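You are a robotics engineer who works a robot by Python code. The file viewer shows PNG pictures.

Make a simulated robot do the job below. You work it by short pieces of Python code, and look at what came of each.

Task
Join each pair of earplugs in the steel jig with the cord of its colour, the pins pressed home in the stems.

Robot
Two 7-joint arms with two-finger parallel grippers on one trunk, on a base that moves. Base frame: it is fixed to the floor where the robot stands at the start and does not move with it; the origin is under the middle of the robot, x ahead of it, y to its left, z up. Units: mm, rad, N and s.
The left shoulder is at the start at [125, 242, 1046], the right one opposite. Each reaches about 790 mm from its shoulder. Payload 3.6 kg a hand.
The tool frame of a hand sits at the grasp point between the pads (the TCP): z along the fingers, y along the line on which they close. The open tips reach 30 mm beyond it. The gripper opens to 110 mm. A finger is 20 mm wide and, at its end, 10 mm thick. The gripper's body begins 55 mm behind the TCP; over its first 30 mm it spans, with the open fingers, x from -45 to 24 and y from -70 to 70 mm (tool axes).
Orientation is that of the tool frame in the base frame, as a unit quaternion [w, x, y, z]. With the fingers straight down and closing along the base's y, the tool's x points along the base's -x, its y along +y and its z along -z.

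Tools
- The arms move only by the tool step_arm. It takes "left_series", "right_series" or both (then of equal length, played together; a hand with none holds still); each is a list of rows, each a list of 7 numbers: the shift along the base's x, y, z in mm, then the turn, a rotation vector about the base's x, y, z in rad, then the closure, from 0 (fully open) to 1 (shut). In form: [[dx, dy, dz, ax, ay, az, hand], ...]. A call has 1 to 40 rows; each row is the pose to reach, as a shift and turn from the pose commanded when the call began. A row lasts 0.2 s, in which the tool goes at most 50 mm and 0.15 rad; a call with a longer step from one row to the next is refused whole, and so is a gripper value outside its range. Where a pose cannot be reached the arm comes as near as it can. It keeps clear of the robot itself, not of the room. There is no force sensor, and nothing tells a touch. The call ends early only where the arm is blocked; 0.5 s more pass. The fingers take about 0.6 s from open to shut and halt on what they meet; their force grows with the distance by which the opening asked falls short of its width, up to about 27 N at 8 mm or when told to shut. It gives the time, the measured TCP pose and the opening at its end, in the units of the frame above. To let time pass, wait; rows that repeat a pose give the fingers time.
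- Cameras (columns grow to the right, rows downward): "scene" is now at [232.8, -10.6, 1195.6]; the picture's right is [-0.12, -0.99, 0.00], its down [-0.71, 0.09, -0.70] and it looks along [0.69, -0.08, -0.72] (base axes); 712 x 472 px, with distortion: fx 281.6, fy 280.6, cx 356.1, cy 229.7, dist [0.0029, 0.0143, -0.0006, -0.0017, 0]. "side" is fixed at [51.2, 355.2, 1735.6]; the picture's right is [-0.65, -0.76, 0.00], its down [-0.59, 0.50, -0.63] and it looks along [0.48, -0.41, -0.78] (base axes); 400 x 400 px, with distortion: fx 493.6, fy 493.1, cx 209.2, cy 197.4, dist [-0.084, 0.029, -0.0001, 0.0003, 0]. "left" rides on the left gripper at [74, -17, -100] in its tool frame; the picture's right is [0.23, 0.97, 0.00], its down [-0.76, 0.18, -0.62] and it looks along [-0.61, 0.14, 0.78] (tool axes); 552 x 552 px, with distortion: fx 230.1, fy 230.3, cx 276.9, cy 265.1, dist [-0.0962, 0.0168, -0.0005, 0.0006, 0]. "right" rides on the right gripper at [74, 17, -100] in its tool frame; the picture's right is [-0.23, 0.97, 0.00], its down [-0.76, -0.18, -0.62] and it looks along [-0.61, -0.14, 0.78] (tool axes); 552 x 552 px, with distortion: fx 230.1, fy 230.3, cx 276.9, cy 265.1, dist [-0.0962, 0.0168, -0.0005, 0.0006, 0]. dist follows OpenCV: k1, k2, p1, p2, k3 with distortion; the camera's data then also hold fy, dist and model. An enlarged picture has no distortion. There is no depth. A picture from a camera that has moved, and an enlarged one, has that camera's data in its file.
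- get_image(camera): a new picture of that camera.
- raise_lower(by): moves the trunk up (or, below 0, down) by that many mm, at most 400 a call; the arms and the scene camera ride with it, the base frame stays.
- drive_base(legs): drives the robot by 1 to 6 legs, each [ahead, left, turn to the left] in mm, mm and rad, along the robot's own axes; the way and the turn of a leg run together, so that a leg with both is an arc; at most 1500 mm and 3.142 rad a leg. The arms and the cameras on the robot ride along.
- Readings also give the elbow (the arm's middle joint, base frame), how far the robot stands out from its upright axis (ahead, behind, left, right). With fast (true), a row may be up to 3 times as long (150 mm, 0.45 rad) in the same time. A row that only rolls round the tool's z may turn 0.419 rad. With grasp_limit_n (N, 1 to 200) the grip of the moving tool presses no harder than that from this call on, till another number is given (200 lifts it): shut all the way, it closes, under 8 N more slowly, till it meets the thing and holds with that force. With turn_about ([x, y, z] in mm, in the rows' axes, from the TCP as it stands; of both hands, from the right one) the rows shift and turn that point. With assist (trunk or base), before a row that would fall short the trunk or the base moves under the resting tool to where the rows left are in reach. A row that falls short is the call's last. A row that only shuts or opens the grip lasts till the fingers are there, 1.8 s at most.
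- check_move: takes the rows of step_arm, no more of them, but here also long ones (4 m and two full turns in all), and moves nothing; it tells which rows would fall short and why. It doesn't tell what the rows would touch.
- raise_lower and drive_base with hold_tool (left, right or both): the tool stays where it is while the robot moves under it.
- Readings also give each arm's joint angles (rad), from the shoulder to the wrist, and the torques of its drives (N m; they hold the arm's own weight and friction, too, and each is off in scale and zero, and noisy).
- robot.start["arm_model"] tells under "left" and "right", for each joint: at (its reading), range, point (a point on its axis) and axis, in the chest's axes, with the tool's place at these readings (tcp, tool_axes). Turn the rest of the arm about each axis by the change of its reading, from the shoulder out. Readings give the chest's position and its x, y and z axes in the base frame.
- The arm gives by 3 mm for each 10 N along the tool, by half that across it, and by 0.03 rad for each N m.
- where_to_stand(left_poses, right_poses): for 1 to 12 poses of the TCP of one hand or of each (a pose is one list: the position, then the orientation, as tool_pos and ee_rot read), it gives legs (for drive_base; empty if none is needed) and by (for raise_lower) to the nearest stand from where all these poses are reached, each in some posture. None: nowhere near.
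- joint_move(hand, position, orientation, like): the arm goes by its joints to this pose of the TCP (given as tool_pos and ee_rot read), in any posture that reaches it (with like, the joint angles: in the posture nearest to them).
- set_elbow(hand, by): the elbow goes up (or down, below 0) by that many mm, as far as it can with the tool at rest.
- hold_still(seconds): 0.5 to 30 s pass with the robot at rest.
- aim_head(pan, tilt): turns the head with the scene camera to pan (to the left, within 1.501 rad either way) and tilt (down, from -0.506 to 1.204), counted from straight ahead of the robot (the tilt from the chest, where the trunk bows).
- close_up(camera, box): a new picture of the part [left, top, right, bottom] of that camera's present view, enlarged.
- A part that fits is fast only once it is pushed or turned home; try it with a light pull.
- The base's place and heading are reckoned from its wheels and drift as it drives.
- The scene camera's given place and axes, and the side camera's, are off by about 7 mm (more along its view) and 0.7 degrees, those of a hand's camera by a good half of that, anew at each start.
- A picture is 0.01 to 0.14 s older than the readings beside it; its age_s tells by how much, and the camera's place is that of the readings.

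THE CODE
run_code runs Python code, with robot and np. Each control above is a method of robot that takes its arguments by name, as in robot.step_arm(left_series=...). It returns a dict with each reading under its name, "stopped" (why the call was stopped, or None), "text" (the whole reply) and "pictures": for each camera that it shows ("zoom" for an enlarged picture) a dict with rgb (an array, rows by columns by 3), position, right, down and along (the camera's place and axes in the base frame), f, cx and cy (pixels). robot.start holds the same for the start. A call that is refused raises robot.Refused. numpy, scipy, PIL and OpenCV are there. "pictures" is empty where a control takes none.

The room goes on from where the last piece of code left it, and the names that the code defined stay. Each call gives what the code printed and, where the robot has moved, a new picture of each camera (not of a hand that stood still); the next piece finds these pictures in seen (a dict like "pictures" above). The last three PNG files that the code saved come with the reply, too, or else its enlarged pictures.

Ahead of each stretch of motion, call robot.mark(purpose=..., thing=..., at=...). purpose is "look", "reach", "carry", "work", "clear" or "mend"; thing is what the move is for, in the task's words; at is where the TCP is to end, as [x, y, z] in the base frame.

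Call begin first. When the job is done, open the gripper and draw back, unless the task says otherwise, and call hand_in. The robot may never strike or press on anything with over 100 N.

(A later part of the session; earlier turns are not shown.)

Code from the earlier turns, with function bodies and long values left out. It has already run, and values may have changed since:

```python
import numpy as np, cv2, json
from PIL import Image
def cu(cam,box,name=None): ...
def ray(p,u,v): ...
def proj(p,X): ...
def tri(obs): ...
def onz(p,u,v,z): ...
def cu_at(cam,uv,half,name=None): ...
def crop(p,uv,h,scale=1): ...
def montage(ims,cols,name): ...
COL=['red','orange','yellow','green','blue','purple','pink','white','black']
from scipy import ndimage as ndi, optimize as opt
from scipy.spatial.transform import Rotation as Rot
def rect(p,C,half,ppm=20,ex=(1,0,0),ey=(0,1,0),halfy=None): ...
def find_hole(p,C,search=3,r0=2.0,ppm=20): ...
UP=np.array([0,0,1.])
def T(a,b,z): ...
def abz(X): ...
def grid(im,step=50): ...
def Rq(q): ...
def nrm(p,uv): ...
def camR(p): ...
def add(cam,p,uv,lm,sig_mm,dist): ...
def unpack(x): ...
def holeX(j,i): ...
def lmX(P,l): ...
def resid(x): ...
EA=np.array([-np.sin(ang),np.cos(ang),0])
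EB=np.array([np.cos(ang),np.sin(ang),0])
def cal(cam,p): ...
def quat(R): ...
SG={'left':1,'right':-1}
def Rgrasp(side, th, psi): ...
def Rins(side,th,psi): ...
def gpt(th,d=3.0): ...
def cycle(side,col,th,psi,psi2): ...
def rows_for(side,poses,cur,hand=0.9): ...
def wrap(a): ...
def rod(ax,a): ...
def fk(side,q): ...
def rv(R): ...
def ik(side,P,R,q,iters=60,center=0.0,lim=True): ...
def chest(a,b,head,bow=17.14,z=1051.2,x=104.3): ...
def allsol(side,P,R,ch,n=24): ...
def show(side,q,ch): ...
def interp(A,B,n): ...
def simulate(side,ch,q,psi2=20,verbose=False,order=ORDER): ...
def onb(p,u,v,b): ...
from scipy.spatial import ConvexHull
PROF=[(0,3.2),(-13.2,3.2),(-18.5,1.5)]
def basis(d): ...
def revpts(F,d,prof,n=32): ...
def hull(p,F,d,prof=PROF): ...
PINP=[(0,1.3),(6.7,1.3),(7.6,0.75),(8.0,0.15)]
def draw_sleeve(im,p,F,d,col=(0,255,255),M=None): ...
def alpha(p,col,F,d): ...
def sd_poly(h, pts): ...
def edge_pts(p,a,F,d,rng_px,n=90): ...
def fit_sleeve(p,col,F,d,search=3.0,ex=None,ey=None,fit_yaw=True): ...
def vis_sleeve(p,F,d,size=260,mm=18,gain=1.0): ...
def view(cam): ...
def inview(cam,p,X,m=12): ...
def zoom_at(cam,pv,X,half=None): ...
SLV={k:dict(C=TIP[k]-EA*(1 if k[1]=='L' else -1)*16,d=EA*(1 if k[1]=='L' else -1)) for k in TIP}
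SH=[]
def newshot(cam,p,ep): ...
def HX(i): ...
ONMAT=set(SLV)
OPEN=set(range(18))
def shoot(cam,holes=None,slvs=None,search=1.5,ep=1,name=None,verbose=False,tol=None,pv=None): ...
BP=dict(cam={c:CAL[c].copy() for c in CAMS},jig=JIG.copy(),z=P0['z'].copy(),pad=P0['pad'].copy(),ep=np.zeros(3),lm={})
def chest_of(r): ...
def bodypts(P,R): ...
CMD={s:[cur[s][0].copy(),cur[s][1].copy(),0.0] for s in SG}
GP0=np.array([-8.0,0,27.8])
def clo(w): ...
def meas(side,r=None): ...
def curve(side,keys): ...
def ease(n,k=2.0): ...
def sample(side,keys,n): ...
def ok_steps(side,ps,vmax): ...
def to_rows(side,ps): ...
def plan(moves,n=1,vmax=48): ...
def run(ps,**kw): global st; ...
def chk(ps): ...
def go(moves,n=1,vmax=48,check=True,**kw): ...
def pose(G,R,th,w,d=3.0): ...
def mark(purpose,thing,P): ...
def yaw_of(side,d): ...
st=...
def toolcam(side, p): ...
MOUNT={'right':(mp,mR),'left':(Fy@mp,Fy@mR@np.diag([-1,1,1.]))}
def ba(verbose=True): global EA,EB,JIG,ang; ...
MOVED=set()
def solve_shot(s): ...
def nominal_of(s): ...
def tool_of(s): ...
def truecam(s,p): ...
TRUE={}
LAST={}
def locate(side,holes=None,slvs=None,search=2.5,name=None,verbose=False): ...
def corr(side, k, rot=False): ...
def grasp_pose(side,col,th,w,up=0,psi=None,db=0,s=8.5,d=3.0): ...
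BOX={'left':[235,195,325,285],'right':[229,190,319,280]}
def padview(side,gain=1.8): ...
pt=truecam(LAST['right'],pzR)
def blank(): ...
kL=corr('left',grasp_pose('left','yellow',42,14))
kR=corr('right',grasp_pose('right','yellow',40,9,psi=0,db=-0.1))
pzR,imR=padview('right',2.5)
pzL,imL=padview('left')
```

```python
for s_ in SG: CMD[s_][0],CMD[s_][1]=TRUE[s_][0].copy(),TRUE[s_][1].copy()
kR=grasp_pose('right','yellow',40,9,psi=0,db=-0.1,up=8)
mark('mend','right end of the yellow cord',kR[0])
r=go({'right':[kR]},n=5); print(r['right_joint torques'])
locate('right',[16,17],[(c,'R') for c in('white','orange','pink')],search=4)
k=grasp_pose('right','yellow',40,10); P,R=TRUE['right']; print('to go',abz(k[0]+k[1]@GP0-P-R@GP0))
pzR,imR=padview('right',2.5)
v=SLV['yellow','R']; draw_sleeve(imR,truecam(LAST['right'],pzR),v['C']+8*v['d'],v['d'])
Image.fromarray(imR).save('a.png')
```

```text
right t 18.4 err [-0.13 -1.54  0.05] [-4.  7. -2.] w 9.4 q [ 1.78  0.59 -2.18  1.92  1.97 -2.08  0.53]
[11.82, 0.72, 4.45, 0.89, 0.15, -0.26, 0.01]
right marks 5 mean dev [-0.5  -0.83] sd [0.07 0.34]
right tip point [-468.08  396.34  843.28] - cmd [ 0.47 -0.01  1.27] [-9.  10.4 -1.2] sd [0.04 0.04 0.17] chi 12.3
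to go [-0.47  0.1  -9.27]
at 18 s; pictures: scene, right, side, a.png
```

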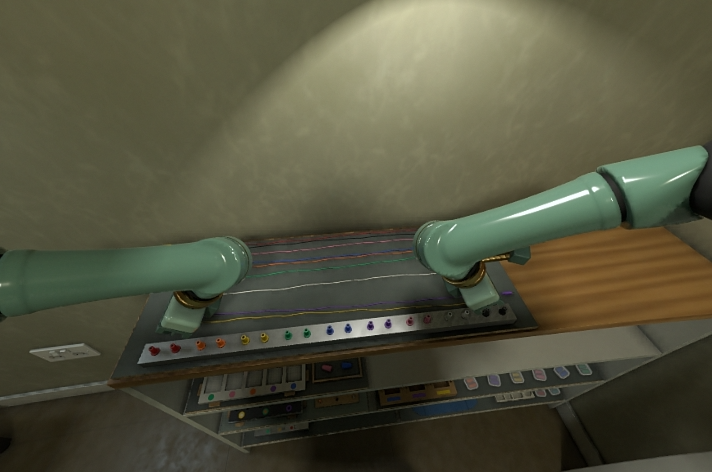

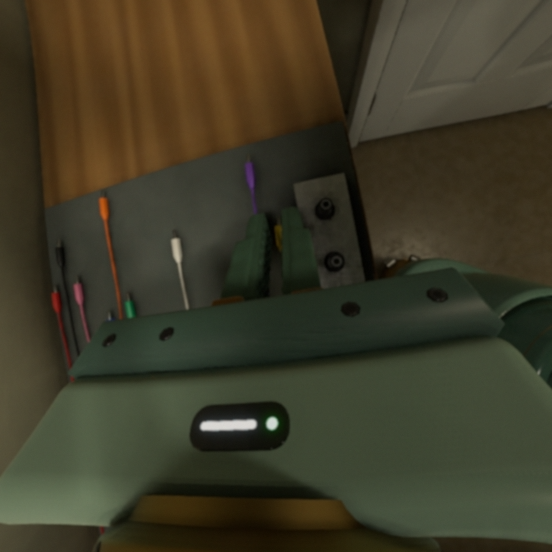

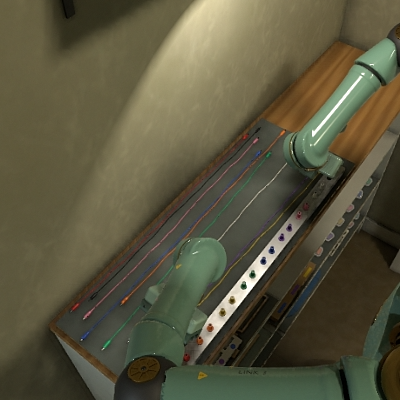

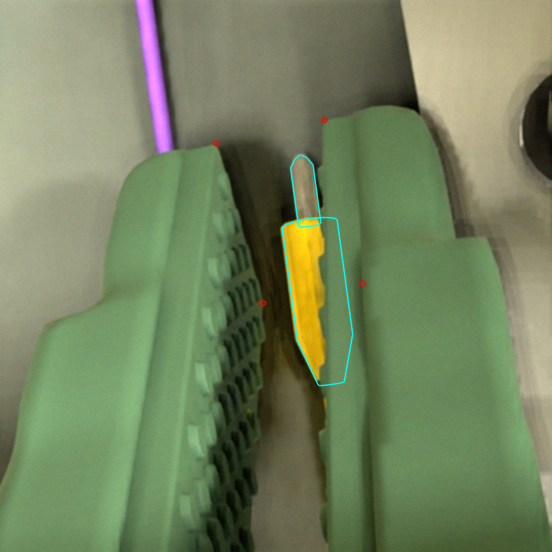

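```python
kR=corr('right',grasp_pose('right','yellow',40,9,psi=0,db=-0.1,up=4),rot=True)
mark('reach','right end of the yellow cord',grasp_pose('right','yellow',40,9,psi=0)[0])
r=go({'right':[kR]},n=3); print(r['right_joint torques'])
locate('right',[16,17],[(c,'R') for c in('white','orange','pink')],search=4)
k=grasp_pose('right','yellow',40,10,psi=0); P,R=TRUE['right']; print('to go',abz(k[0]+k[1]@GP0-P-R@GP0),abz(rv(k[1]@R.T))*1000)
blank()
```

```text
right t 19.3 err [ 0.23 -2.04  2.85] [-7. 10.  1.] w 9.2 q [ 1.77  0.58 -2.19  1.9   1.97 -2.08  0.53]
[10.29, -0.31, 4.12, 1.33, 0.8, 0.34, 0.05]
right marks 5 mean dev [-1.66  0.46] sd [0.26 0.51]
right tip point [-468.61  396.03  839.66] - cmd [ 0.42 -0.33  2.92] [-10.9  11.2   1.1] sd [0.04 0.04 0.16] chi 16.1
to go [ 0.06  0.42 -5.65] [ 1.85 -0.76 -2.33]
at 19 s; pictures: scene, right, side, z.png
```

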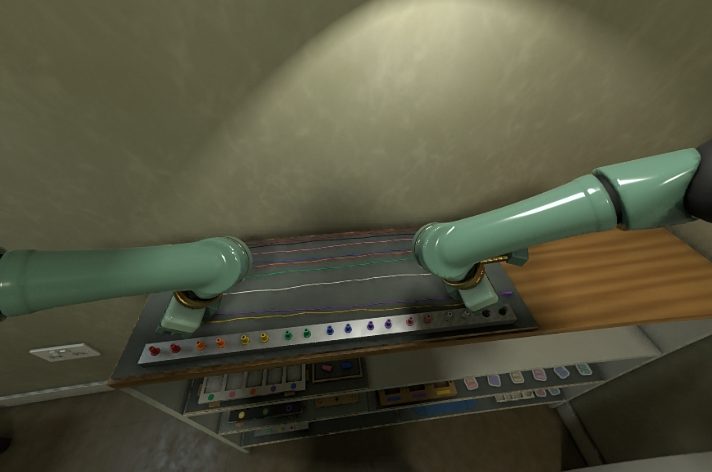

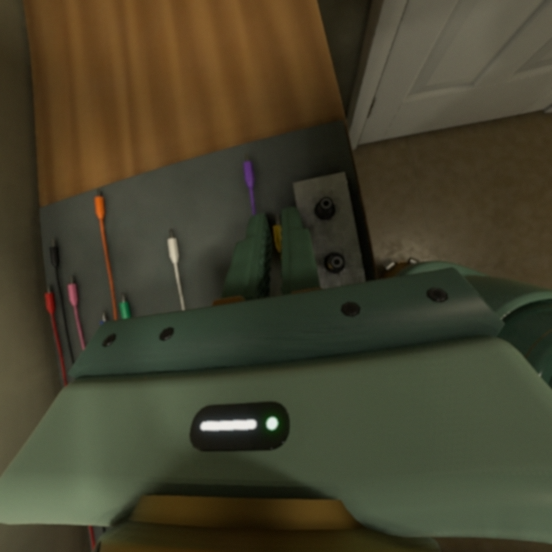

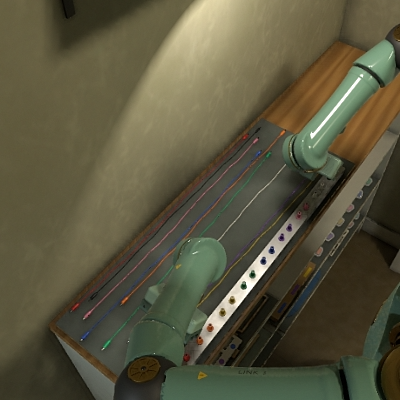

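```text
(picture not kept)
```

```python
def force(side,tau,tau0,q=None,pt=GP0,r=None):
    r=r or st
    ch=chest_of(r); p,R,pts,axs=fk(side,r[side+'_joint angles'] if q is None else q); X=p+R@pt
    J=np.cross(axs,X-pts)/1000; w=1/np.array([0.4,0.4,0.25,0.25,0.08,0.08,0.05])
    F,*_=np.linalg.lstsq(J*w[:,None],-(np.array(tau)-tau0)*w,rcond=None)
    return abz(ch[1]@F),(np.array(tau)-tau0)+J@F
t0_=np.array([12.93,0.22,5.39,0.41,-0.08,-0.39,0.03])
print(force('right',st['right_joint torques'],t0_)); print(force('right',[11.82,0.72,4.45,0.89,0.15,-0.26,0.01],t0_))
pv=view('scene'); a=zoom_at('scene',pv,T(-460,385,850),25)['rgb']
pv=view('side'); b=zoom_at('side',pv,T(-460,385,850),25)['rgb']
c=cu('right',[270,170,370,290])['rgb']
montage([np.clip(i*2.0,0,255).astype(np.uint8) for i in (a,b,c)],3,'a.png')
```

```text
(array([-0.34,  3.59,  3.89]), array([-0.07, -0.63, -0.14, -0.03,  0.01, -0.03,  0.05]))
(array([1.22, 1.26, 1.82]), array([-0.04,  0.02, -0.08,  0.35, -0.05, -0.01, -0.01]))
at 19 s; pictures: none, as the robot has not moved
```

View /workdir/runs/start0/a.png

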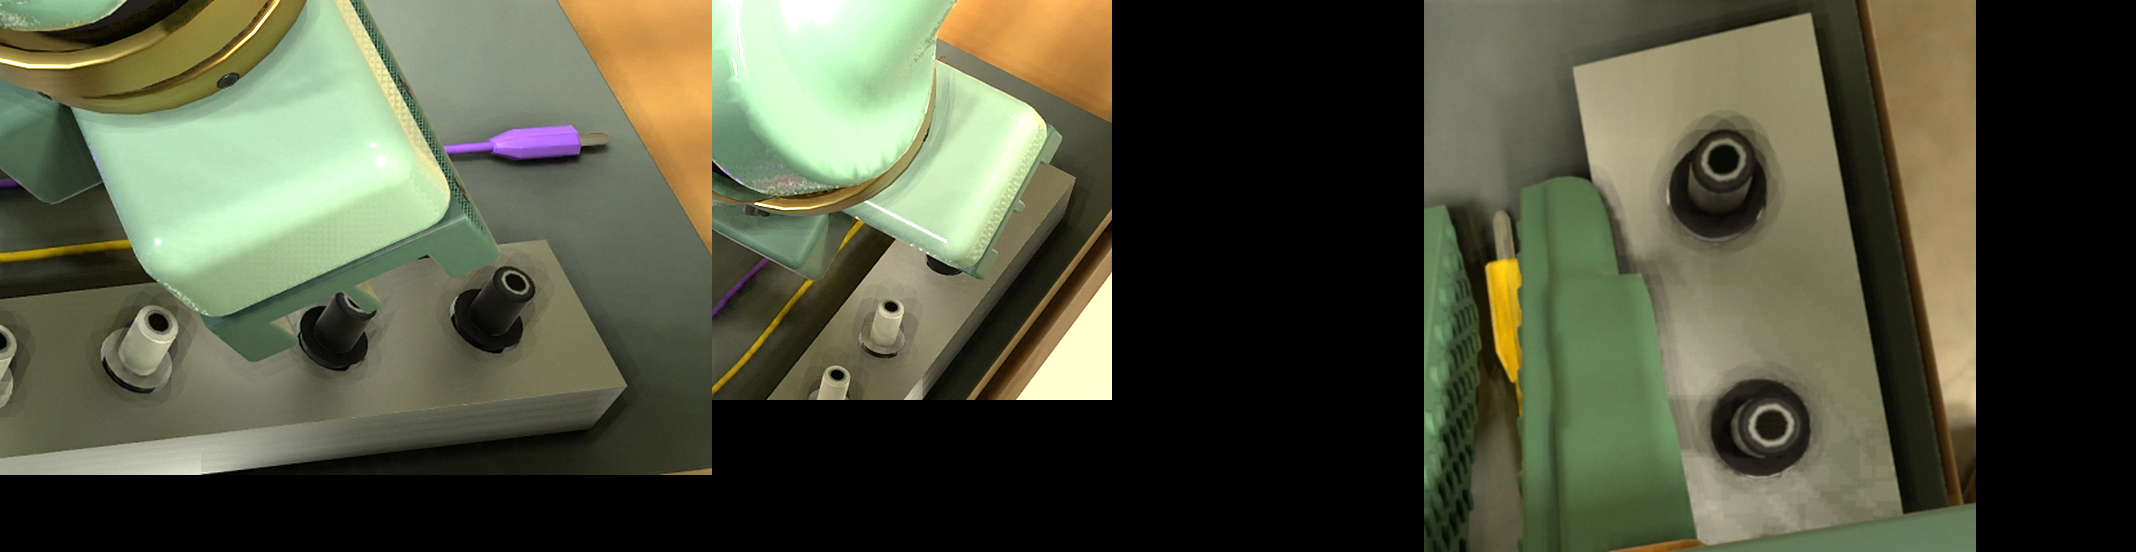

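```python
def rel(side,da=0,db=0,dz=0,w=None,base=None):
    P,R,h=base or CMD[side]; return (P+T(da,db,dz),R,h if w is None else clo(w))
a=rel('right',0,1.0,-0.6); b=rel('right',0,1.0,-2.6); c=rel('right',0,1.0,-2.6,w=5.7)
r=run({'right':[a,b,b,c]}); print(force('right',r['right_joint torques'],t0_))
locate('right',[16,17],[(c,'R') for c in('white','orange','pink')],search=4)
k=grasp_pose('right','yellow',40,10,psi=0); P,R=TRUE['right']; print('to go',abz(k[0]+k[1]@GP0-P-R@GP0),abz(rv(k[1]@R.T))*1000)
pzR,imR=padview('right',2.5)
v=SLV['yellow','R']; draw_sleeve(imR,truecam(LAST['right'],pzR),v['C']+8*v['d'],v['d'])
Image.fromarray(imR).save('a.png')
```

```text
right t 20.7 err [-1.68 -0.39  0.85] [-5. 12.  0.] w 6.3 q [ 1.76  0.58 -2.19  1.89  1.96 -2.08  0.53]
(array([0.84, 0.24, 0.09]), array([ 0.28,  0.23, -0.01, -0.07,  0.  ,  0.04, -0.05]))
right marks 5 mean dev [-0.47 -1.39] sd [0.05 0.31]
right tip point [-469.11  396.66  834.71] - cmd [-0.08 -0.7   0.57] [-8.9 12.7 -0.1] sd [0.04 0.04 0.16] chi 13.8
to go [ 0.55 -0.21 -0.7 ] [-0.09 -2.3  -1.12]
at 21 s; pictures: scene, right, side, a.png
```

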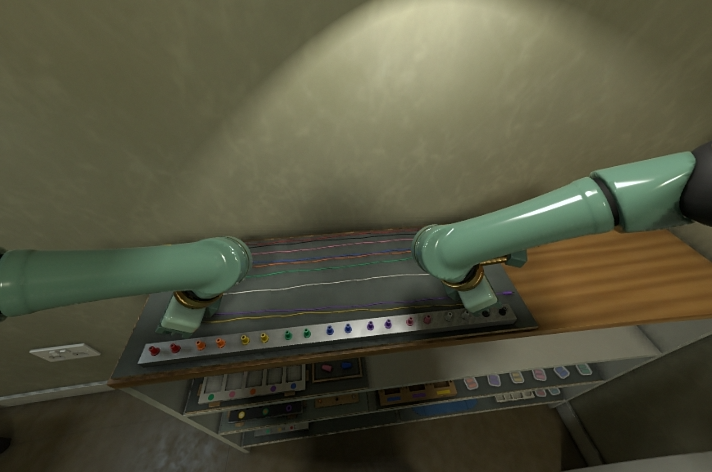

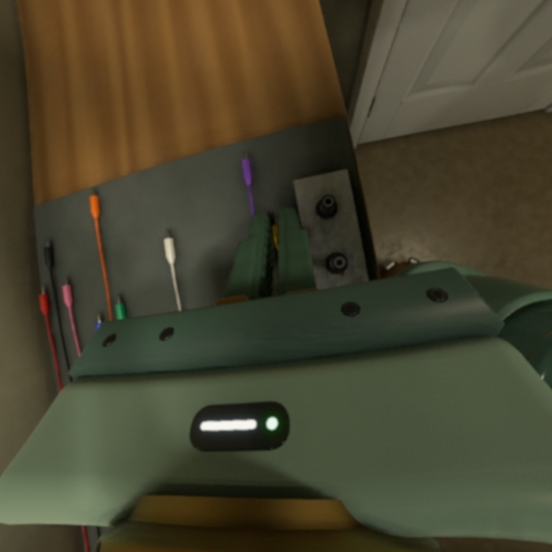

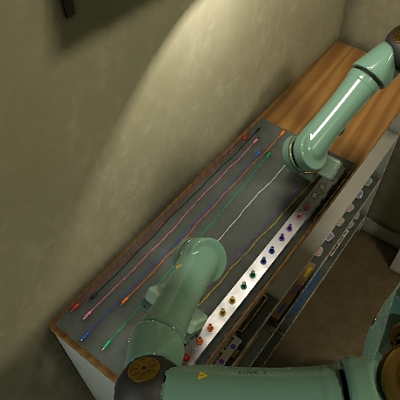

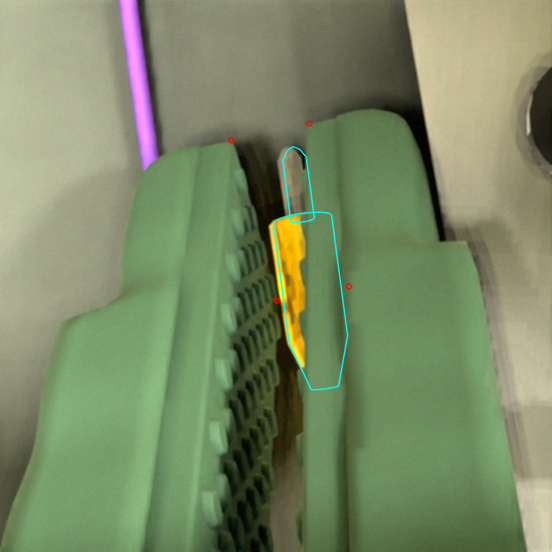

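```python
a=rel('right',0.3,-0.3,-0.9); c=rel('right',0.3,-0.3,-0.9,w=0)
l=rel('left',0,0,0); l2=rel('left',0,0,0,w=0)
mark('reach','ends of the yellow cord',a[0])
r=run({'right':[a,c,c,c],'left':[l,l2,l2,l2]}); print(force('right',r['right_joint torques'],t0_), r['left_joint torques'])
locate('left',[0,1],[(c,'L') for c in('white','blue','green')],search=4);locate('right',[16,17],[(c,'R') for c in('white','orange','pink')],search=4)
ims=[]
for s_ in SG:
    P,R=TRUE[s_]
    k=grasp_pose(s_,'yellow',42 if s_=='left' else 40,10); print(s_,'to go',abz(k[0]+k[1]@GP0-P-R@GP0))
    pz=cu(s_,[240,205,310,275]); im=np.clip(pz['rgb']*2.0,0,255).astype(np.uint8)
    v=SLV['yellow',s_[0].upper()]; draw_sleeve(im,truecam(LAST[s_],pz),v['C']+8*v['d'],v['d']); ims.append(im)
montage(ims,2,'a.png')
```

```text
right t 21.8 err [-0.31 -2.08  1.25] [-8.  9.  1.] w 4.6 q [ 1.76  0.58 -2.19  1.89  1.96 -2.08  0.53]
left t 21.8 err [-0.68  0.39 -0.48] [-2. -0. -0.] w 5.1 q [ 1.52  0.63 -1.88  1.79  1.96 -2.42  0.56]
(array([-0.49,  0.4 ,  1.35]), array([ 0.1 , -0.53, -0.21,  0.1 , -0.02, -0.01, -0.07])) [13.73, 0.25, 5.92, 0.44, -0.18, -0.21, -0.02]
left marks 5 mean dev [0.38 0.45] sd [0.11 0.14]
left tip point [129.54 419.86 833.33] - cmd [-0.57 -0.31 -0.1 ] [-2.3  0.3 -1.5] sd [0.03 0.05 0.12] chi 10.6
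right marks 5 mean dev [ 0.82 -0.82] sd [0.1  0.29]
right tip point [-468.21  396.36  834.73] - cmd [ 0.52 -0.69  1.49] [-8.3 11.8 -0.3] sd [0.04 0.04 0.16] chi 11.1
left to go [0.6  1.   0.68]
right to go [-0.34  0.08 -0.72]
at 22 s; pictures: scene, left, side, a.png
```

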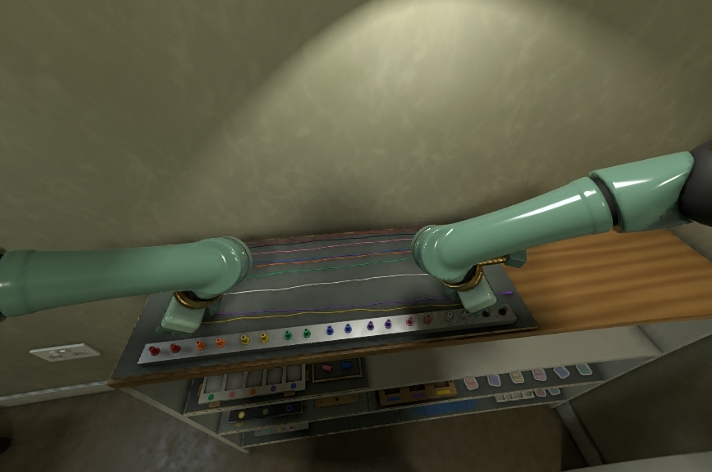

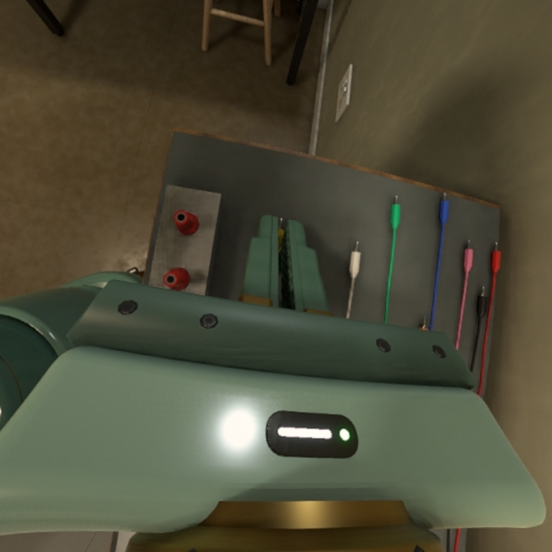

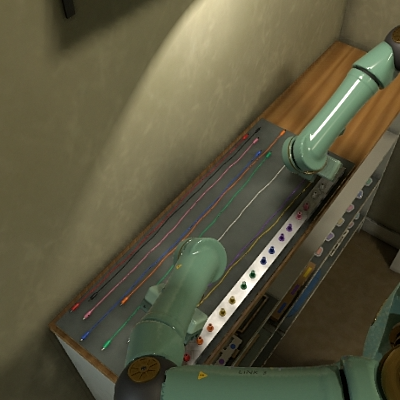

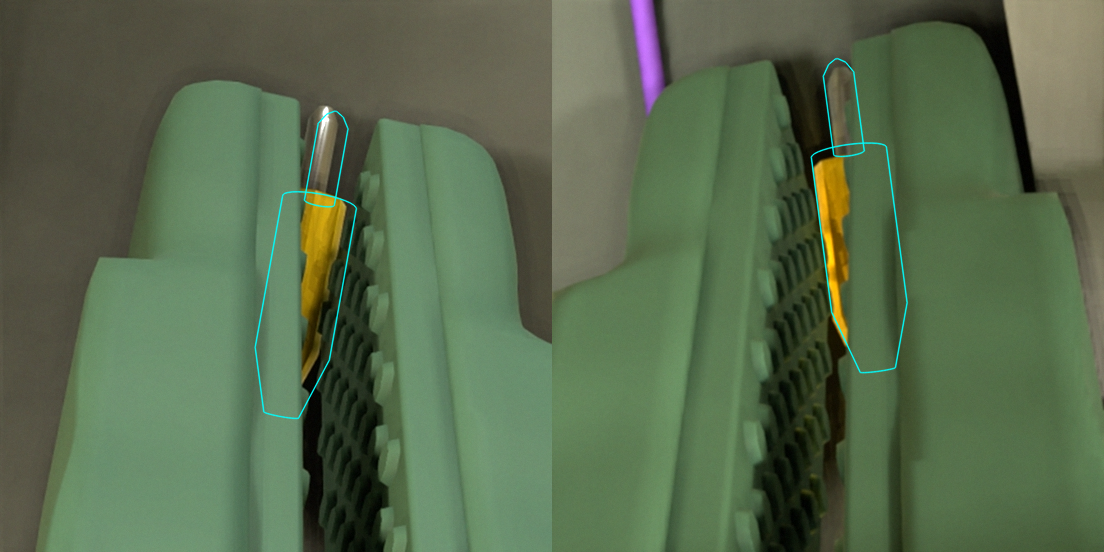

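```python
HELD={}
def set_held(side,col):
    P,R=TRUE[side]; v=SLV[col,side[0].upper()]
    F=R.T@(v['C']+8*v['d']-P); d=R.T@v['d']; C=F-8.5*d; d[1]=0; d/=np.linalg.norm(d); C[1]=0
    HELD[side]=dict(col=col,F=C+8.5*d,d=d); ONMAT.discard((col,side[0].upper()))
    print(side,'held F',HELD[side]['F'],'theta',np.degrees(np.arctan2(d[2],d[0])).round(1))
def theta(side): d=HELD[side]['d']; return np.degrees(np.arctan2(d[2],d[0]))
def ins_pose(side,h,psi=25,da=0,db=0,i=None,w=0):
    hd=HELD[side]; i=2*COL.index(hd['col'])+(side=='right') if i is None else i
    R=Rins(side,theta(side),psi)
    # take out any sideways lean of the pin
    w_=np.cross(R@hd['d'],-UP); R=Rot.from_rotvec(w_).as_matrix()@R
    return (HX(i)+T(da,db,h)-R@(hd['F']+8*hd['d']),R,clo(w))
def mid(A,B,t,G):
    R=Rot.from_rotvec(rv(B[1]@A[1].T)*t).as_matrix()@A[1]; return (np.array(G)-R@GP0,R,B[2])
def gp(k): return k[0]+k[1]@GP0
for s_ in SG: set_held(s_,'yellow')
EL=ins_pose('left',12); ER=ins_pose('right',45,da=-65,db=25)
gl,gr=gp(CMD['left']),gp(CMD['right'])
KL=[mid(CMD['left'],EL,0.0,gl+T(0,0,15)),mid(CMD['left'],EL,0.35,gl+T(-35,0,65)),mid(CMD['left'],EL,0.85,gp(EL)+T(20,20,20)),EL]
KR=[mid(CMD['right'],ER,0.0,gr+T(0,1.5,22)),mid(CMD['right'],ER,0.2,gr+T(45,15,75)),mid(CMD['right'],ER,0.7,gp(ER)+T(-110,25,10)),ER]
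ps=plan({'left':KL,'right':KR},n=16,vmax=42); print(len(ps['left']),chk(ps))
for a,b in zip(ps['left'],ps['right']): print(abz(gp(a)).round(),abz(gp(b)).round(),np.array([abz(x) for x in bodypts(a[0],a[1])[:8]]).min(0)[2].round(),np.array([abz(x) for x in bodypts(b[0],b[1])[:8]]).min(0)[2].round())
```

```text
left held F [-0.73  0.   33.37] theta 41.9
right held F [-1.75  0.   33.93] theta 39.9
16 every row is in reach
[130. 420. 848.] [-469.  398.  849.] 885.0 888.0
[129. 420. 862.] [-465.  401.  871.] 905.0 915.0
[123. 421. 876.] [-448.  406.  893.] 926.0 944.0
[115. 422. 886.] [-427.  411.  907.] 942.0 965.0
[105. 421. 893.] [-405.  415.  914.] 956.0 978.0
[ 96. 420. 898.] [-378.  418.  920.] 966.0 990.0
[ 86. 418. 902.] [-348.  419.  926.] 974.0 1000.0
[ 74. 414. 905.] [-316.  419.  930.] 979.0 1005.0
[ 61. 410. 907.] [-284.  418.  933.] 978.0 1003.0
[ 47. 404. 910.] [-252.  417.  935.] 975.0 1000.0
[ 32. 398. 912.] [-223.  415.  936.] 971.0 994.0
[ 19. 392. 913.] [-196.  412.  935.] 966.0 987.0
[  7. 386. 913.] [-169.  406.  933.] 960.0 979.0
[ -4. 378. 908.] [-142.  399.  931.] 948.0 968.0
[-11. 370. 898.] [-122.  393.  928.] 933.0 959.0
[-14. 365. 893.] [-111.  390.  926.] 925.0 954.0
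at 22 s; pictures: scene, side
```

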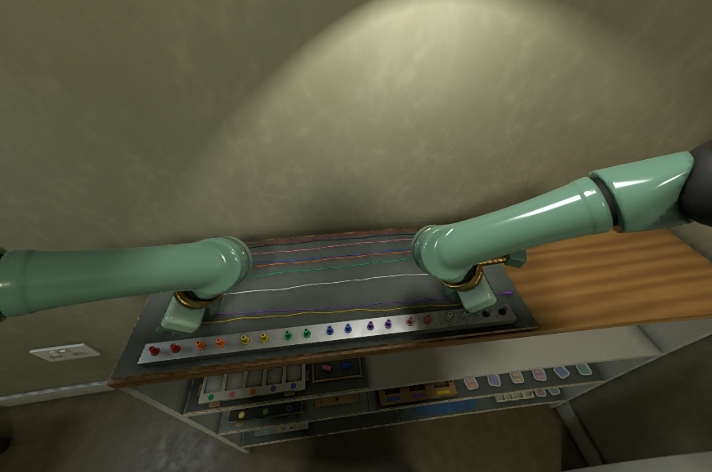

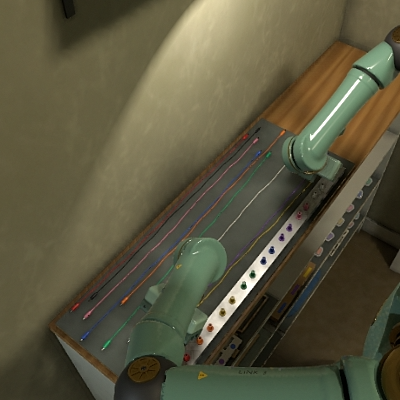

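```python
mark('carry','yellow cord',EL[0])
r=run(ps); print(r['left_joint torques'],r['right_joint torques'])
```

```text
left t 25.5 err [-1.06 -1.1   0.12] [ 1.  1. -0.] w 5.1 q [ 0.9   1.29 -1.23  2.3   1.43 -0.64 -0.05]
right t 25.5 err [ 0.   -2.13  1.51] [-3. 15. -4.] w 4.5 q [ 1.27  0.58 -1.51  2.19  0.93 -1.    0.9 ]
[7.8, 4.86, 5.85, 2.2, 0.08, 0.63, -0.05] [10.65, 0.19, 6.11, 3.31, -0.41, 0.33, 0.05]
at 26 s; pictures: scene, right, left, side
```

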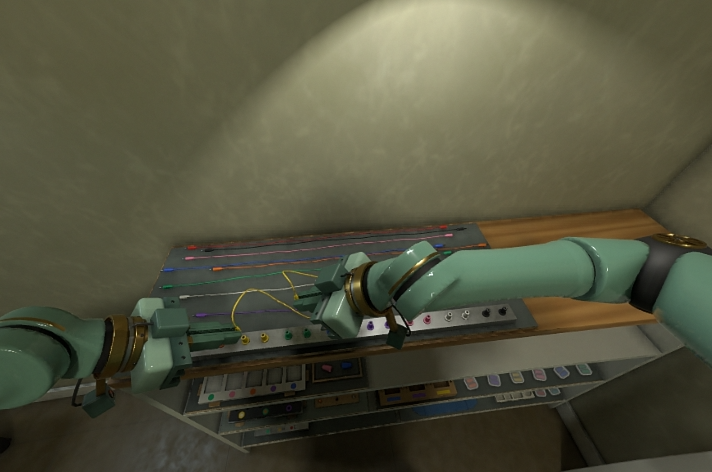

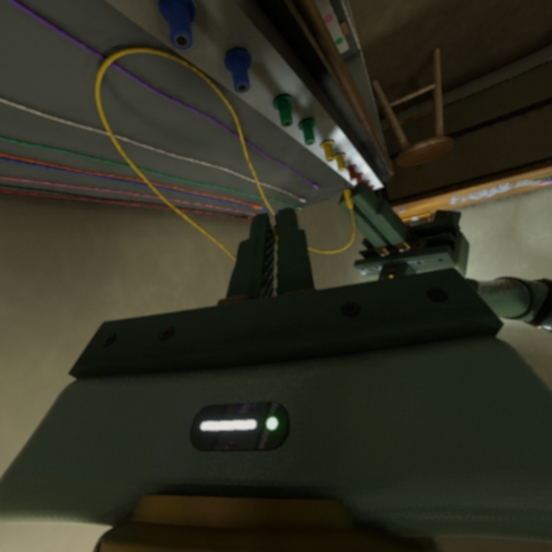

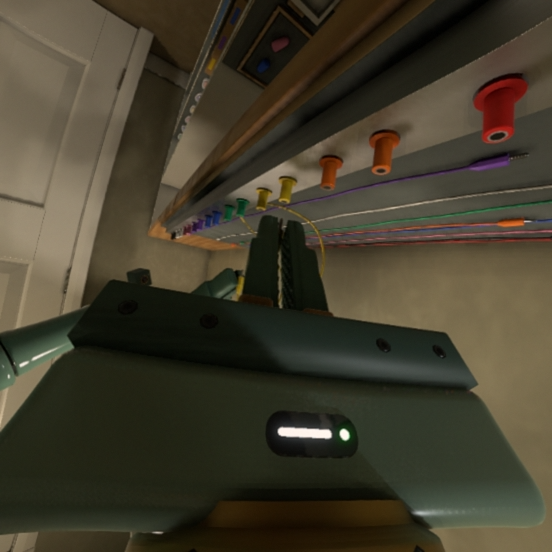

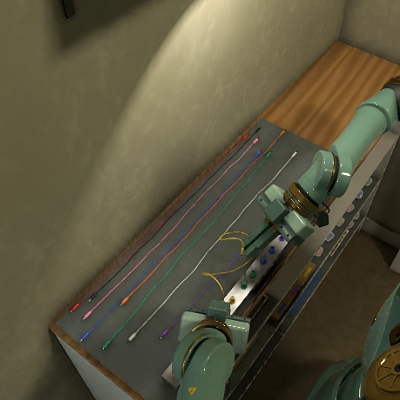

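```python
def heldX(side,P=None,R=None):
    if P is None: P,R=meas(side)
    hd=HELD[side]; return P+R@hd['F'],R@hd['d']
def gain(im,g=None):
    g=g or min(4,150/max(20,np.percentile(im,85))); return np.clip(im*float(g),0,255).astype(np.uint8)
ims=[]
for side in SG:
    F,d=heldX(side)
    for cam in (side,'right' if side=='left' else 'left','scene'):
        pv=view(cam); pz=zoom_at(cam,pv,F,{'scene':24}.get(cam,34)); im=gain(pz['rgb'])
        if cam=='scene': im=im[:,100:612].copy()
        ims.append(im)
montage(ims,3,'a.png')
```

```text
at 26 s; pictures: a.png
```

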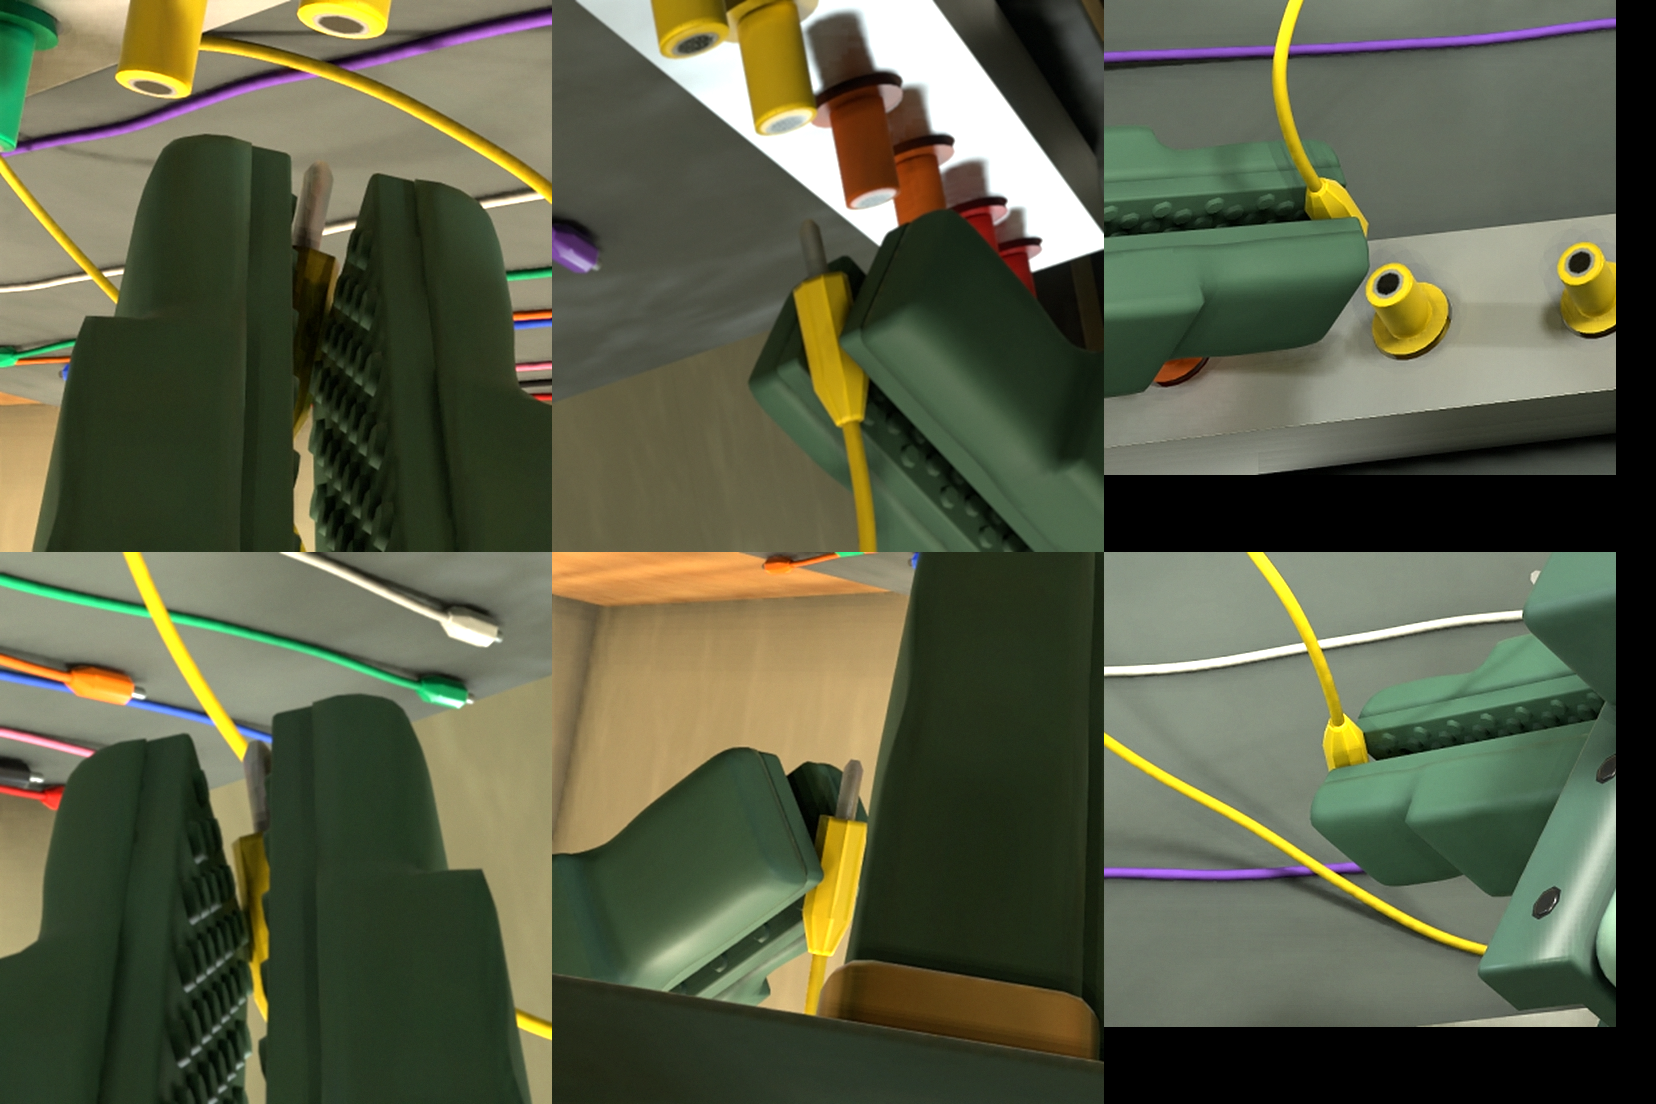

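```python
def find_hole2(p,i,C,search=2.0):
    # disc and ring as ellipses in the picture; search is in mm across the line of sight
    col=COL[i//2]; C=np.array(C,float); v=C-p['position']; dist=np.linalg.norm(v); v/=dist
    e1=np.cross(v,UP); e1/=np.linalg.norm(e1); e2=np.cross(v,e1); se=abs(v[2]); hz=np.cross(UP,e1)
    ppm=20; half=search+4.5; im=rect(p,C,half,ppm,e1,e2).astype(np.float32); n=im.shape[0]//2
    R_,G_,B_=im[...,0],im[...,1],im[...,2]; lum=im.mean(2)
    if col in('white','black'): f=ndi.gaussian_filter(np.log(lum+12),1.0); r0=1.85; rin=(0,1.6); rout=(2.0,2.4)
    else:
        ch={'red':R_-G_,'orange':R_-B_,'yellow':G_-B_,'green':G_-R_,'blue':B_-R_,'purple':B_-G_,'pink':R_-G_}[col]
        f=ndi.gaussian_filter(ch/(lum+25),1.0); r0=2.45; rin=(0,2.2); rout=(2.7,3.5)
    k=int(3.6*ppm); yy,xx=np.mgrid[-k:k+1,-k:k+1]/ppm; rr=np.hypot(xx,yy/se)
    A=rr<rin[1];B=(rr>rout[0])&(rr<rout[1]); Tm=(B/B.sum()-A/A.sum()).astype(np.float32)
    sc=cv2.filter2D(f,-1,Tm); D=(A/A.sum()).astype(np.float32)
    sc=sc-0.7*np.sqrt(np.maximum(cv2.filter2D(f*f,-1,D)-cv2.filter2D(f,-1,D)**2,0))
    s=int(search*ppm); sub=sc[n-s:n+s+1,n-s:n+s+1]; j,i_=np.unravel_index(sub.argmax(),sub.shape); c=np.array([i_-s,j-s],float)/ppm
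    an=np.linspace(0,2*np.pi,64,endpoint=False); ts=np.arange(-0.45,0.451,0.0125); r=r0
    N=np.stack([np.cos(an)*se,np.sin(an)],1); N/=np.linalg.norm(N,axis=1,keepdims=True); U=np.stack([np.cos(an),np.sin(an)*se],1)
    for it in range(3):
        Q=c+r0*U; lim=np.clip(0.62*(U*N).sum(1),0.25,0.45)
        pr=ndi.map_coordinates(f,[n+ppm*(Q[:,1:]+N[:,1:]*ts),n+ppm*(Q[:,:1]+N[:,:1]*ts)],order=1)
        g=ndi.gaussian_filter1d(pr,4,axis=1,order=1); g[np.abs(ts)[None]>lim[:,None]]=-9; t=ts[g.argmax(1)]
        ff=opt.least_squares(lambda q:t-N@q[:2]-q[2],[0,0,0],loss='cauchy',f_scale=0.05); c=c+ff.x[:2]
    X=C+c[0]*e1+c[1]*e2; vis=gain(im)
    cv2.polylines(vis,[np.int32((n+ppm*(c+r0*U))*16)],True,(0,255,255),1,cv2.LINE_AA,4)
    return dict(X=X,uv=proj(p,X),c=c,bias=ff.x[2],score=float(sub.max()),rms=float(np.sqrt(np.mean(ff.fun**2))),vis=vis,se=se,edge=max(abs(i_-s),abs(j-s))>=s)
ims=[];ZZ={}
for cam,idx in(('left',range(1,9)),('right',range(2,10)),('scene',(4,5,6,7))):
    pv=view(cam)
    for i in idx:
        if not inview(cam,cal(cam,pv),HX(i)): continue
        ZZ[cam,i]=zoom_at(cam,pv,HX(i)); h=find_hole2(cal(cam,ZZ[cam,i]),i,HX(i),2.5); ims.append(cv2.resize(h['vis'],(200,200)))
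        print(cam,i,h['c'],'bias',round(h['bias'],2),'score',round(h['score'],2),'rms',round(h['rms'],3),'se',round(h['se'],2))
montage(ims,7,'a.png')
```

```text
left 1 [-0.53  1.65] bias 0.06 score 1.08 rms 0.037 se 0.53
left 2 [-0.42  1.88] bias 0.03 score 0.84 rms 0.034 se 0.47
left 3 [-0.29  2.02] bias 0.02 score 0.65 rms 0.029 se 0.4
left 4 [-0.15  2.11] bias 0.01 score 0.39 rms 0.025 se 0.33
left 5 [-0.07  2.14] bias 0.01 score 0.31 rms 0.035 se 0.28
left 6 [0.12 2.28] bias -0.04 score 0.34 rms 0.065 se 0.24
left 7 [0.13 2.46] bias 0.12 score 0.21 rms 0.124 se 0.21
left 8 [0.36 2.4 ] bias -0.01 score 0.29 rms 0.131 se 0.18
right 2 [-1.79 -1.45] bias -0.03 score 0.01 rms 0.173 se 0.27
right 3 [-0.42  1.29] bias 0.23 score 0.37 rms 0.083 se 0.3
right 4 [-0.22  1.23] bias 0.25 score 0.25 rms 0.08 se 0.35
right 5 [-0.23  0.85] bias -0.05 score 0.33 rms 0.082 se 0.39
right 6 [-0.13  0.84] bias 0.03 score 0.43 rms 0.056 se 0.46
right 7 [-0.05  0.87] bias 0.04 score 0.48 rms 0.047 se 0.54
right 8 [0.09 0.92] bias 0.06 score 0.73 rms 0.046 se 0.65
right 9 [0.32 0.94] bias 0.05 score 0.79 rms 0.05 se 0.75
scene 4 [-0.04  0.05] bias -0.04 score 0.66 rms 0.043 se 0.86
scene 5 [-0.05 -0.01] bias -0.04 score 0.62 rms 0.051 se 0.87
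scene 6 [-0.04  0.04] bias 0.07 score 0.87 rms 0.051 se 0.89
scene 7 [-0.04  0.09] bias 0.06 score 0.8 rms 0.057 se 0.89
at 26 s; pictures: a.png
```

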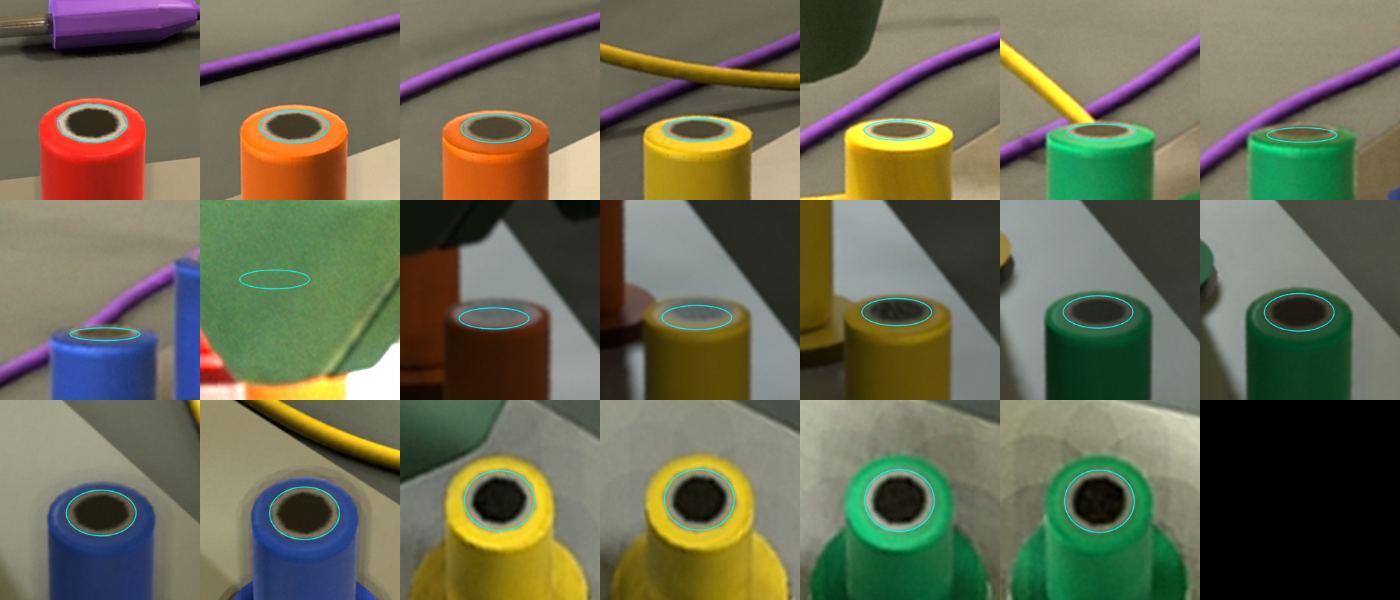

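```python
def shoot(cam,holes=None,slvs=None,search=3,ep=1,name=None,verbose=False,pv=None):
    pv=pv or view(cam); s=newshot(cam,pv,ep); pc=cal(cam,pv); ims=[]; s['pv']=pv; s['z']={}; used=[]
    for i in (sorted(OPEN) if holes is None else holes):
        X=HX(i)
        if i not in OPEN or not inview(cam,pc,X): continue
        dist=np.linalg.norm(X-pc['position']); el=(pc['position'][2]-X[2])/dist
        if el<0.16 or (cam in SG and (dist>330 or hidden_own(cam,pv,X))): continue
        s['z'][i]=zoom_at(cam,pv,X); p=cal(cam,s['z'][i]); h=find_hole2(p,i,X,search)
        ok=h['score']>0.22 and h['rms']<0.075 and abs(h['bias'])<0.15 and not h['edge']
        if verbose: print(cam,i,h['c'],round(h['score'],2),round(h['rms'],3),round(h['bias'],2),ok)
        if ok: s['obs'].append((('hole',i),nrm(p,h['uv']),(0.04+0.0002*dist)/dist)); ims.append(cv2.resize(h['vis'],(160,160))); used.append(i)
    for k in (sorted(ONMAT) if slvs is None else slvs):
        v=SLV[k]
        if k not in ONMAT or k in MOVED or k[0]=='black' or not inview(cam,pc,v['C'],20): continue
        dist=np.linalg.norm(v['C']-pc['position'])
        if cam in SG and (dist>330 or hidden_own(cam,pv,v['C']) or pc['position'][2]-v['C'][2]<0.3*dist): continue
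        p=cal(cam,zoom_at(cam,pv,v['C'])); f=fit_sleeve(p,k[0],v['C']+8*v['d'],v['d'],search=search)
        ok=f is not None and f['inl']>=70 and np.linalg.norm(np.cross(f['C']-v['C'],(v['C']-pc['position'])/dist))<search*1.1 and abs(f['shift'][2])<0.05
        if verbose and f: print(cam,k,f['shift'],f['inl'],ok)
        if ok: s['obs'].append((('slv',k),nrm(p,f['uv']),(0.08+0.0003*dist)/dist)); ims.append(vis_sleeve(p,f['F'],f['d'],160)); used.append(k[0][:3]+k[1])
    s['used']=used
    if not s['obs']: SH.pop()
    if name and ims: montage(ims,8,name)
    return s
def boxes(w,m=0.0):
    B=[]
    for sy in(-1,1):
        for y1,z0,z1 in((10,1,30),(15,-55,1)):
            ys=sorted([sy*(w/2-m+0.3),sy*(w/2+y1+m)]); B.append(([-10-m,ys[0],z0-m],[10+m,ys[1],z1+m]))
    B.append(([-24-m,-56-m,-130],[24+m,56+m,-55+m])); return [(np.array(a),np.array(b)) for a,b in B]
def occluded(o,X,B):
    X=np.atleast_2d(X); d=X-o; d=np.where(np.abs(d)<1e-9,1e-9,d); hid=np.zeros(len(X),bool)
    for lo,hi in B:
        t0=(lo-o)/d;t1=(hi-o)/d; tn=np.minimum(t0,t1).max(1); tf=np.maximum(t0,t1).min(1); hid|=(tn<tf)&(tn<1)&(tf>0)
    return hid
def hidden_own(side,pv,X):
    Rt=camR(pv)@MOUNT[side][1].T; P=pv['position']-Rt@MOUNT[side][0]
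    return occluded(toolcam(side,pv)['position'],Rt.T@(X-P),boxes(st[side+'_width'],1.5))[0]
def locate(side,holes=None,slvs=None,search=4,name=None,verbose=False,quiet=False):
    s=solve_shot(shoot(side,holes,slvs,search=search,name=name,verbose=verbose)); P,R=tool_of(s); TRUE[side]=(P,R); LAST[side]=s
    g=P+R@GP0; gc=CMD[side][0]+CMD[side][1]@GP0
    M=np.stack([EA,EB,UP])@s['R']
    if not quiet: print(side,s['used'],'tip point',abz(g),'- cmd',abz(g-gc),(abz(rv(R@CMD[side][1].T))*1000).round(),'sd',np.sqrt(np.diag(M@s['cov'][:3,:3]@M.T)),'chi',round(s['chi'],1))
    return P,R
def sil(p,F,d,n=110):
    X=revpts(F,d,PROF); uv=proj(p,X); vi=ConvexHull(uv).vertices; h=uv[vi]; X=X[vi]
    e=np.roll(h,-1,0)-h; L=np.linalg.norm(e,axis=1); cs=np.r_[0,np.cumsum(L)]; t=(np.arange(n)+0.5)/n*cs[-1]; k=np.searchsorted(cs,t)-1; u=((t-cs[k])/L[k])[:,None]
    P=h[k]+e[k]*u; X3=X[k]+(np.roll(X,-1,0)-X)[k]*u; N=np.stack([e[k,1],-e[k,0]],1)/L[k][:,None]; N*=np.sign(((P-h.mean(0))*N).sum(1))[:,None]
    return P,N,X3
def alpha_h(p,col):
    im=cv2.GaussianBlur(p['rgb'].astype(np.float32),(0,0),0.8); R,G,B=im[...,0],im[...,1],im[...,2]
    return {'red':R-G,'orange':R-B,'yellow':(R+G)/2-B,'green':G-R+0.5*(B-R),'blue':B-R,'purple':B-G,'pink':R-G,'white':B,'black':-G}[col]
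def fit_held(side,views,search=1.6,x0=None):
    hd=HELD[side]; P,R=TRUE[side]; d0=hd['d']; n0=np.cross([0,1.,0],d0); n0/=np.linalg.norm(n0); C0=hd['F']-8.5*d0
    def ps_(x):
        d=d0+x[3]*n0+x[4]*np.array([0,1.,0]); d/=np.linalg.norm(d); return C0+x[0]*d0+x[1]*n0+np.array([0,x[2],0])+8.5*d,d
    x=np.zeros(5) if x0 is None else np.array(x0,float); A=[alpha_h(p,hd['col']) for p in views]
    for rg in (search,search*0.7,0.7,0.5,0.4):
        F,d=ps_(x); data=[]
        for p,a in zip(views,A):
            Q,N,X3=sil(p,P+R@F,R@d); ppm=p['f']/((P+R@F-p['position'])@p['along']); keep=np.ones(len(Q),bool)
            for s2 in SG:
                if s2 in TRUE and (s2==side or FRESH.get(s2)):
                    P2,R2=TRUE[s2]; keep&=~occluded(R2.T@(p['position']-P2),(X3-P2)@R2,boxes(st[s2+'_width'],0.45))
            keep&=np.linalg.norm(Q-proj(p,P+R@(F-19*d)),axis=1)>1.7*ppm
            s=np.arange(-rg*ppm-1,rg*ppm+1.01,0.25); pr=ndi.map_coordinates(a,[Q[:,1:]+N[:,1:]*s,Q[:,:1]+N[:,:1]*s],order=1,mode='nearest')
            g=-ndi.gaussian_filter1d(pr,3,axis=1,order=1); j=g.argmax(1); gm=g.max(1); keep&=(j>0)&(j<len(s)-1)
            if keep.any(): keep&=gm>0.3*np.median(gm[keep])
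            data.append(((Q+N*s[j][:,None])[keep],ppm))
        def res(x):
            F,d=ps_(x); r=[(sd_poly(hull(p,P+R@F,R@d),pts)/ppm+0.08)/0.12 for p,(pts,ppm) in zip(views,data) if len(pts)]
            r=np.concatenate(r) if r else np.zeros(0)
            return np.r_[np.sign(r)*np.sqrt(np.log1p(r*r))*0.6,(x-[0,0,-C0[1],0,-d0[1]])/[1.5,1.0,0.12,0.12,0.015]]
        f=opt.least_squares(res,x,x_scale=[1,1,1,.1,.1]); x=f.x
    F,d=ps_(x); sd=np.sqrt(np.diag(np.linalg.inv(f.jac.T@f.jac)))
    print(side,'in hand: along %.2f out %.2f y %.2f pitch %.3f yaw %.3f'%tuple(x),'sd',sd,'pts',[len(a) for a,_ in data])
    return F,d,[a for a,_ in data]
FRESH={'left':True,'right':True}
def vis_pin(p,F,d,Hh=None,size=440,mm=17,pts=None,cen=None):
    C=F+0*d if cen is None else cen
    v=C-p['position']; v/=np.linalg.norm(v); e1=np.cross(v,UP); e1/=np.linalg.norm(e1); e2=np.cross(v,e1); ppm=size/(2*mm)
    im=gain(rect(p,C,mm,ppm,e1,e2)); n=im.shape[0]//2
    def to(X):
        X=np.atleast_2d(X)-p['position']; Y=X*(((C-p['position'])@v)/(X@v))[:,None]+p['position']-C; return np.stack([Y@e1,Y@e2],1)*ppm+n
    if F is not None:
        for prof in (PROF,PINP):
            q=to(revpts(F,d,prof)); q=q[ConvexHull(q).vertices]; e=np.roll(q,-1,0)-q; L=np.linalg.norm(e,axis=1); cs=np.r_[0,np.cumsum(L)]
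            for t in np.arange(0,cs[-1],7):
                k=min(np.searchsorted(cs,t,'right')-1,len(q)-1); cv2.circle(im,tuple(np.int32((q[k]+e[k]*(t-cs[k])/L[k])*16)),10,(0,255,255),-1,cv2.LINE_AA,4)
    if Hh is not None:
        for q in to(revpts(Hh,UP,[(0,1.85)],16)): cv2.circle(im,tuple(np.int32(q*16)),10,(255,0,255),-1,cv2.LINE_AA,4)
    return im
def other(s): return 'right' if s=='left' else 'left'
def look_held(side,cams=None,update=True,search=1.6,scene=False,x0=None):
    cams=cams or [side,other(side)]; F,d=heldX(side,*TRUE[side]); views=[]
    for c in cams:
        s=LAST[c]; pz=cu_at(c,proj(truecam(s,s['pv']),F+2*d),34); views.append(truecam(s,pz))
    if scene: views.append(cal('scene',zoom_at('scene',view('scene'),F,28)))
    Ft,dt,pts=fit_held(side,views,search,x0)
    if update: HELD[side]['F'],HELD[side]['d']=Ft,dt
    P,R=TRUE[side]; F,d=P+R@Ft,R@dt; i=2*COL.index(HELD[side]['col'])+(side=='right')
    print('   tip - hole',abz(F+8*d-HX(i)),'lean (a,b)',abz(d)[:2]*1000,'theta',theta(side).round(1))
    return [vis_pin(p,F,d,HX(i)) for p in views]
locate('left');locate('right')
ims=look_held('left',scene=True)+look_held('right',scene=True)
montage(ims,3,'a.png')
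```

```text
left [1, 2, 3, 4, 5, 6, 'purL'] tip point [-13.71 364.89 893.45] - cmd [ 0.68 -0.46  0.37] [-1.  1.  6.] sd [0.03 0.07 0.04] chi 18.2
right [6, 7, 8, 9] tip point [-110.44  389.16  927.55] - cmd [ 0.94 -0.59  1.87] [-4. 13. -7.] sd [0.07 0.14 0.11] chi 3.0
left in hand: along 0.16 out 0.02 y 0.04 pitch -0.033 yaw 0.021 sd [0.05 0.05 0.06 0.01 0.01] pts [6, 63, 38]
   tip - hole [ 0.39  0.14 12.22] lean (a,b) [-19.81  34.74] theta 43.8
right in hand: along -0.85 out -0.05 y 0.06 pitch 0.027 yaw 0.003 sd [0.06 0.06 0.06 0.01 0.01] pts [4, 32, 42]
   tip - hole [-64.16  24.21  47.73] lean (a,b) [-9.57 -9.47] theta 38.4
at 26 s; pictures: a.png
```

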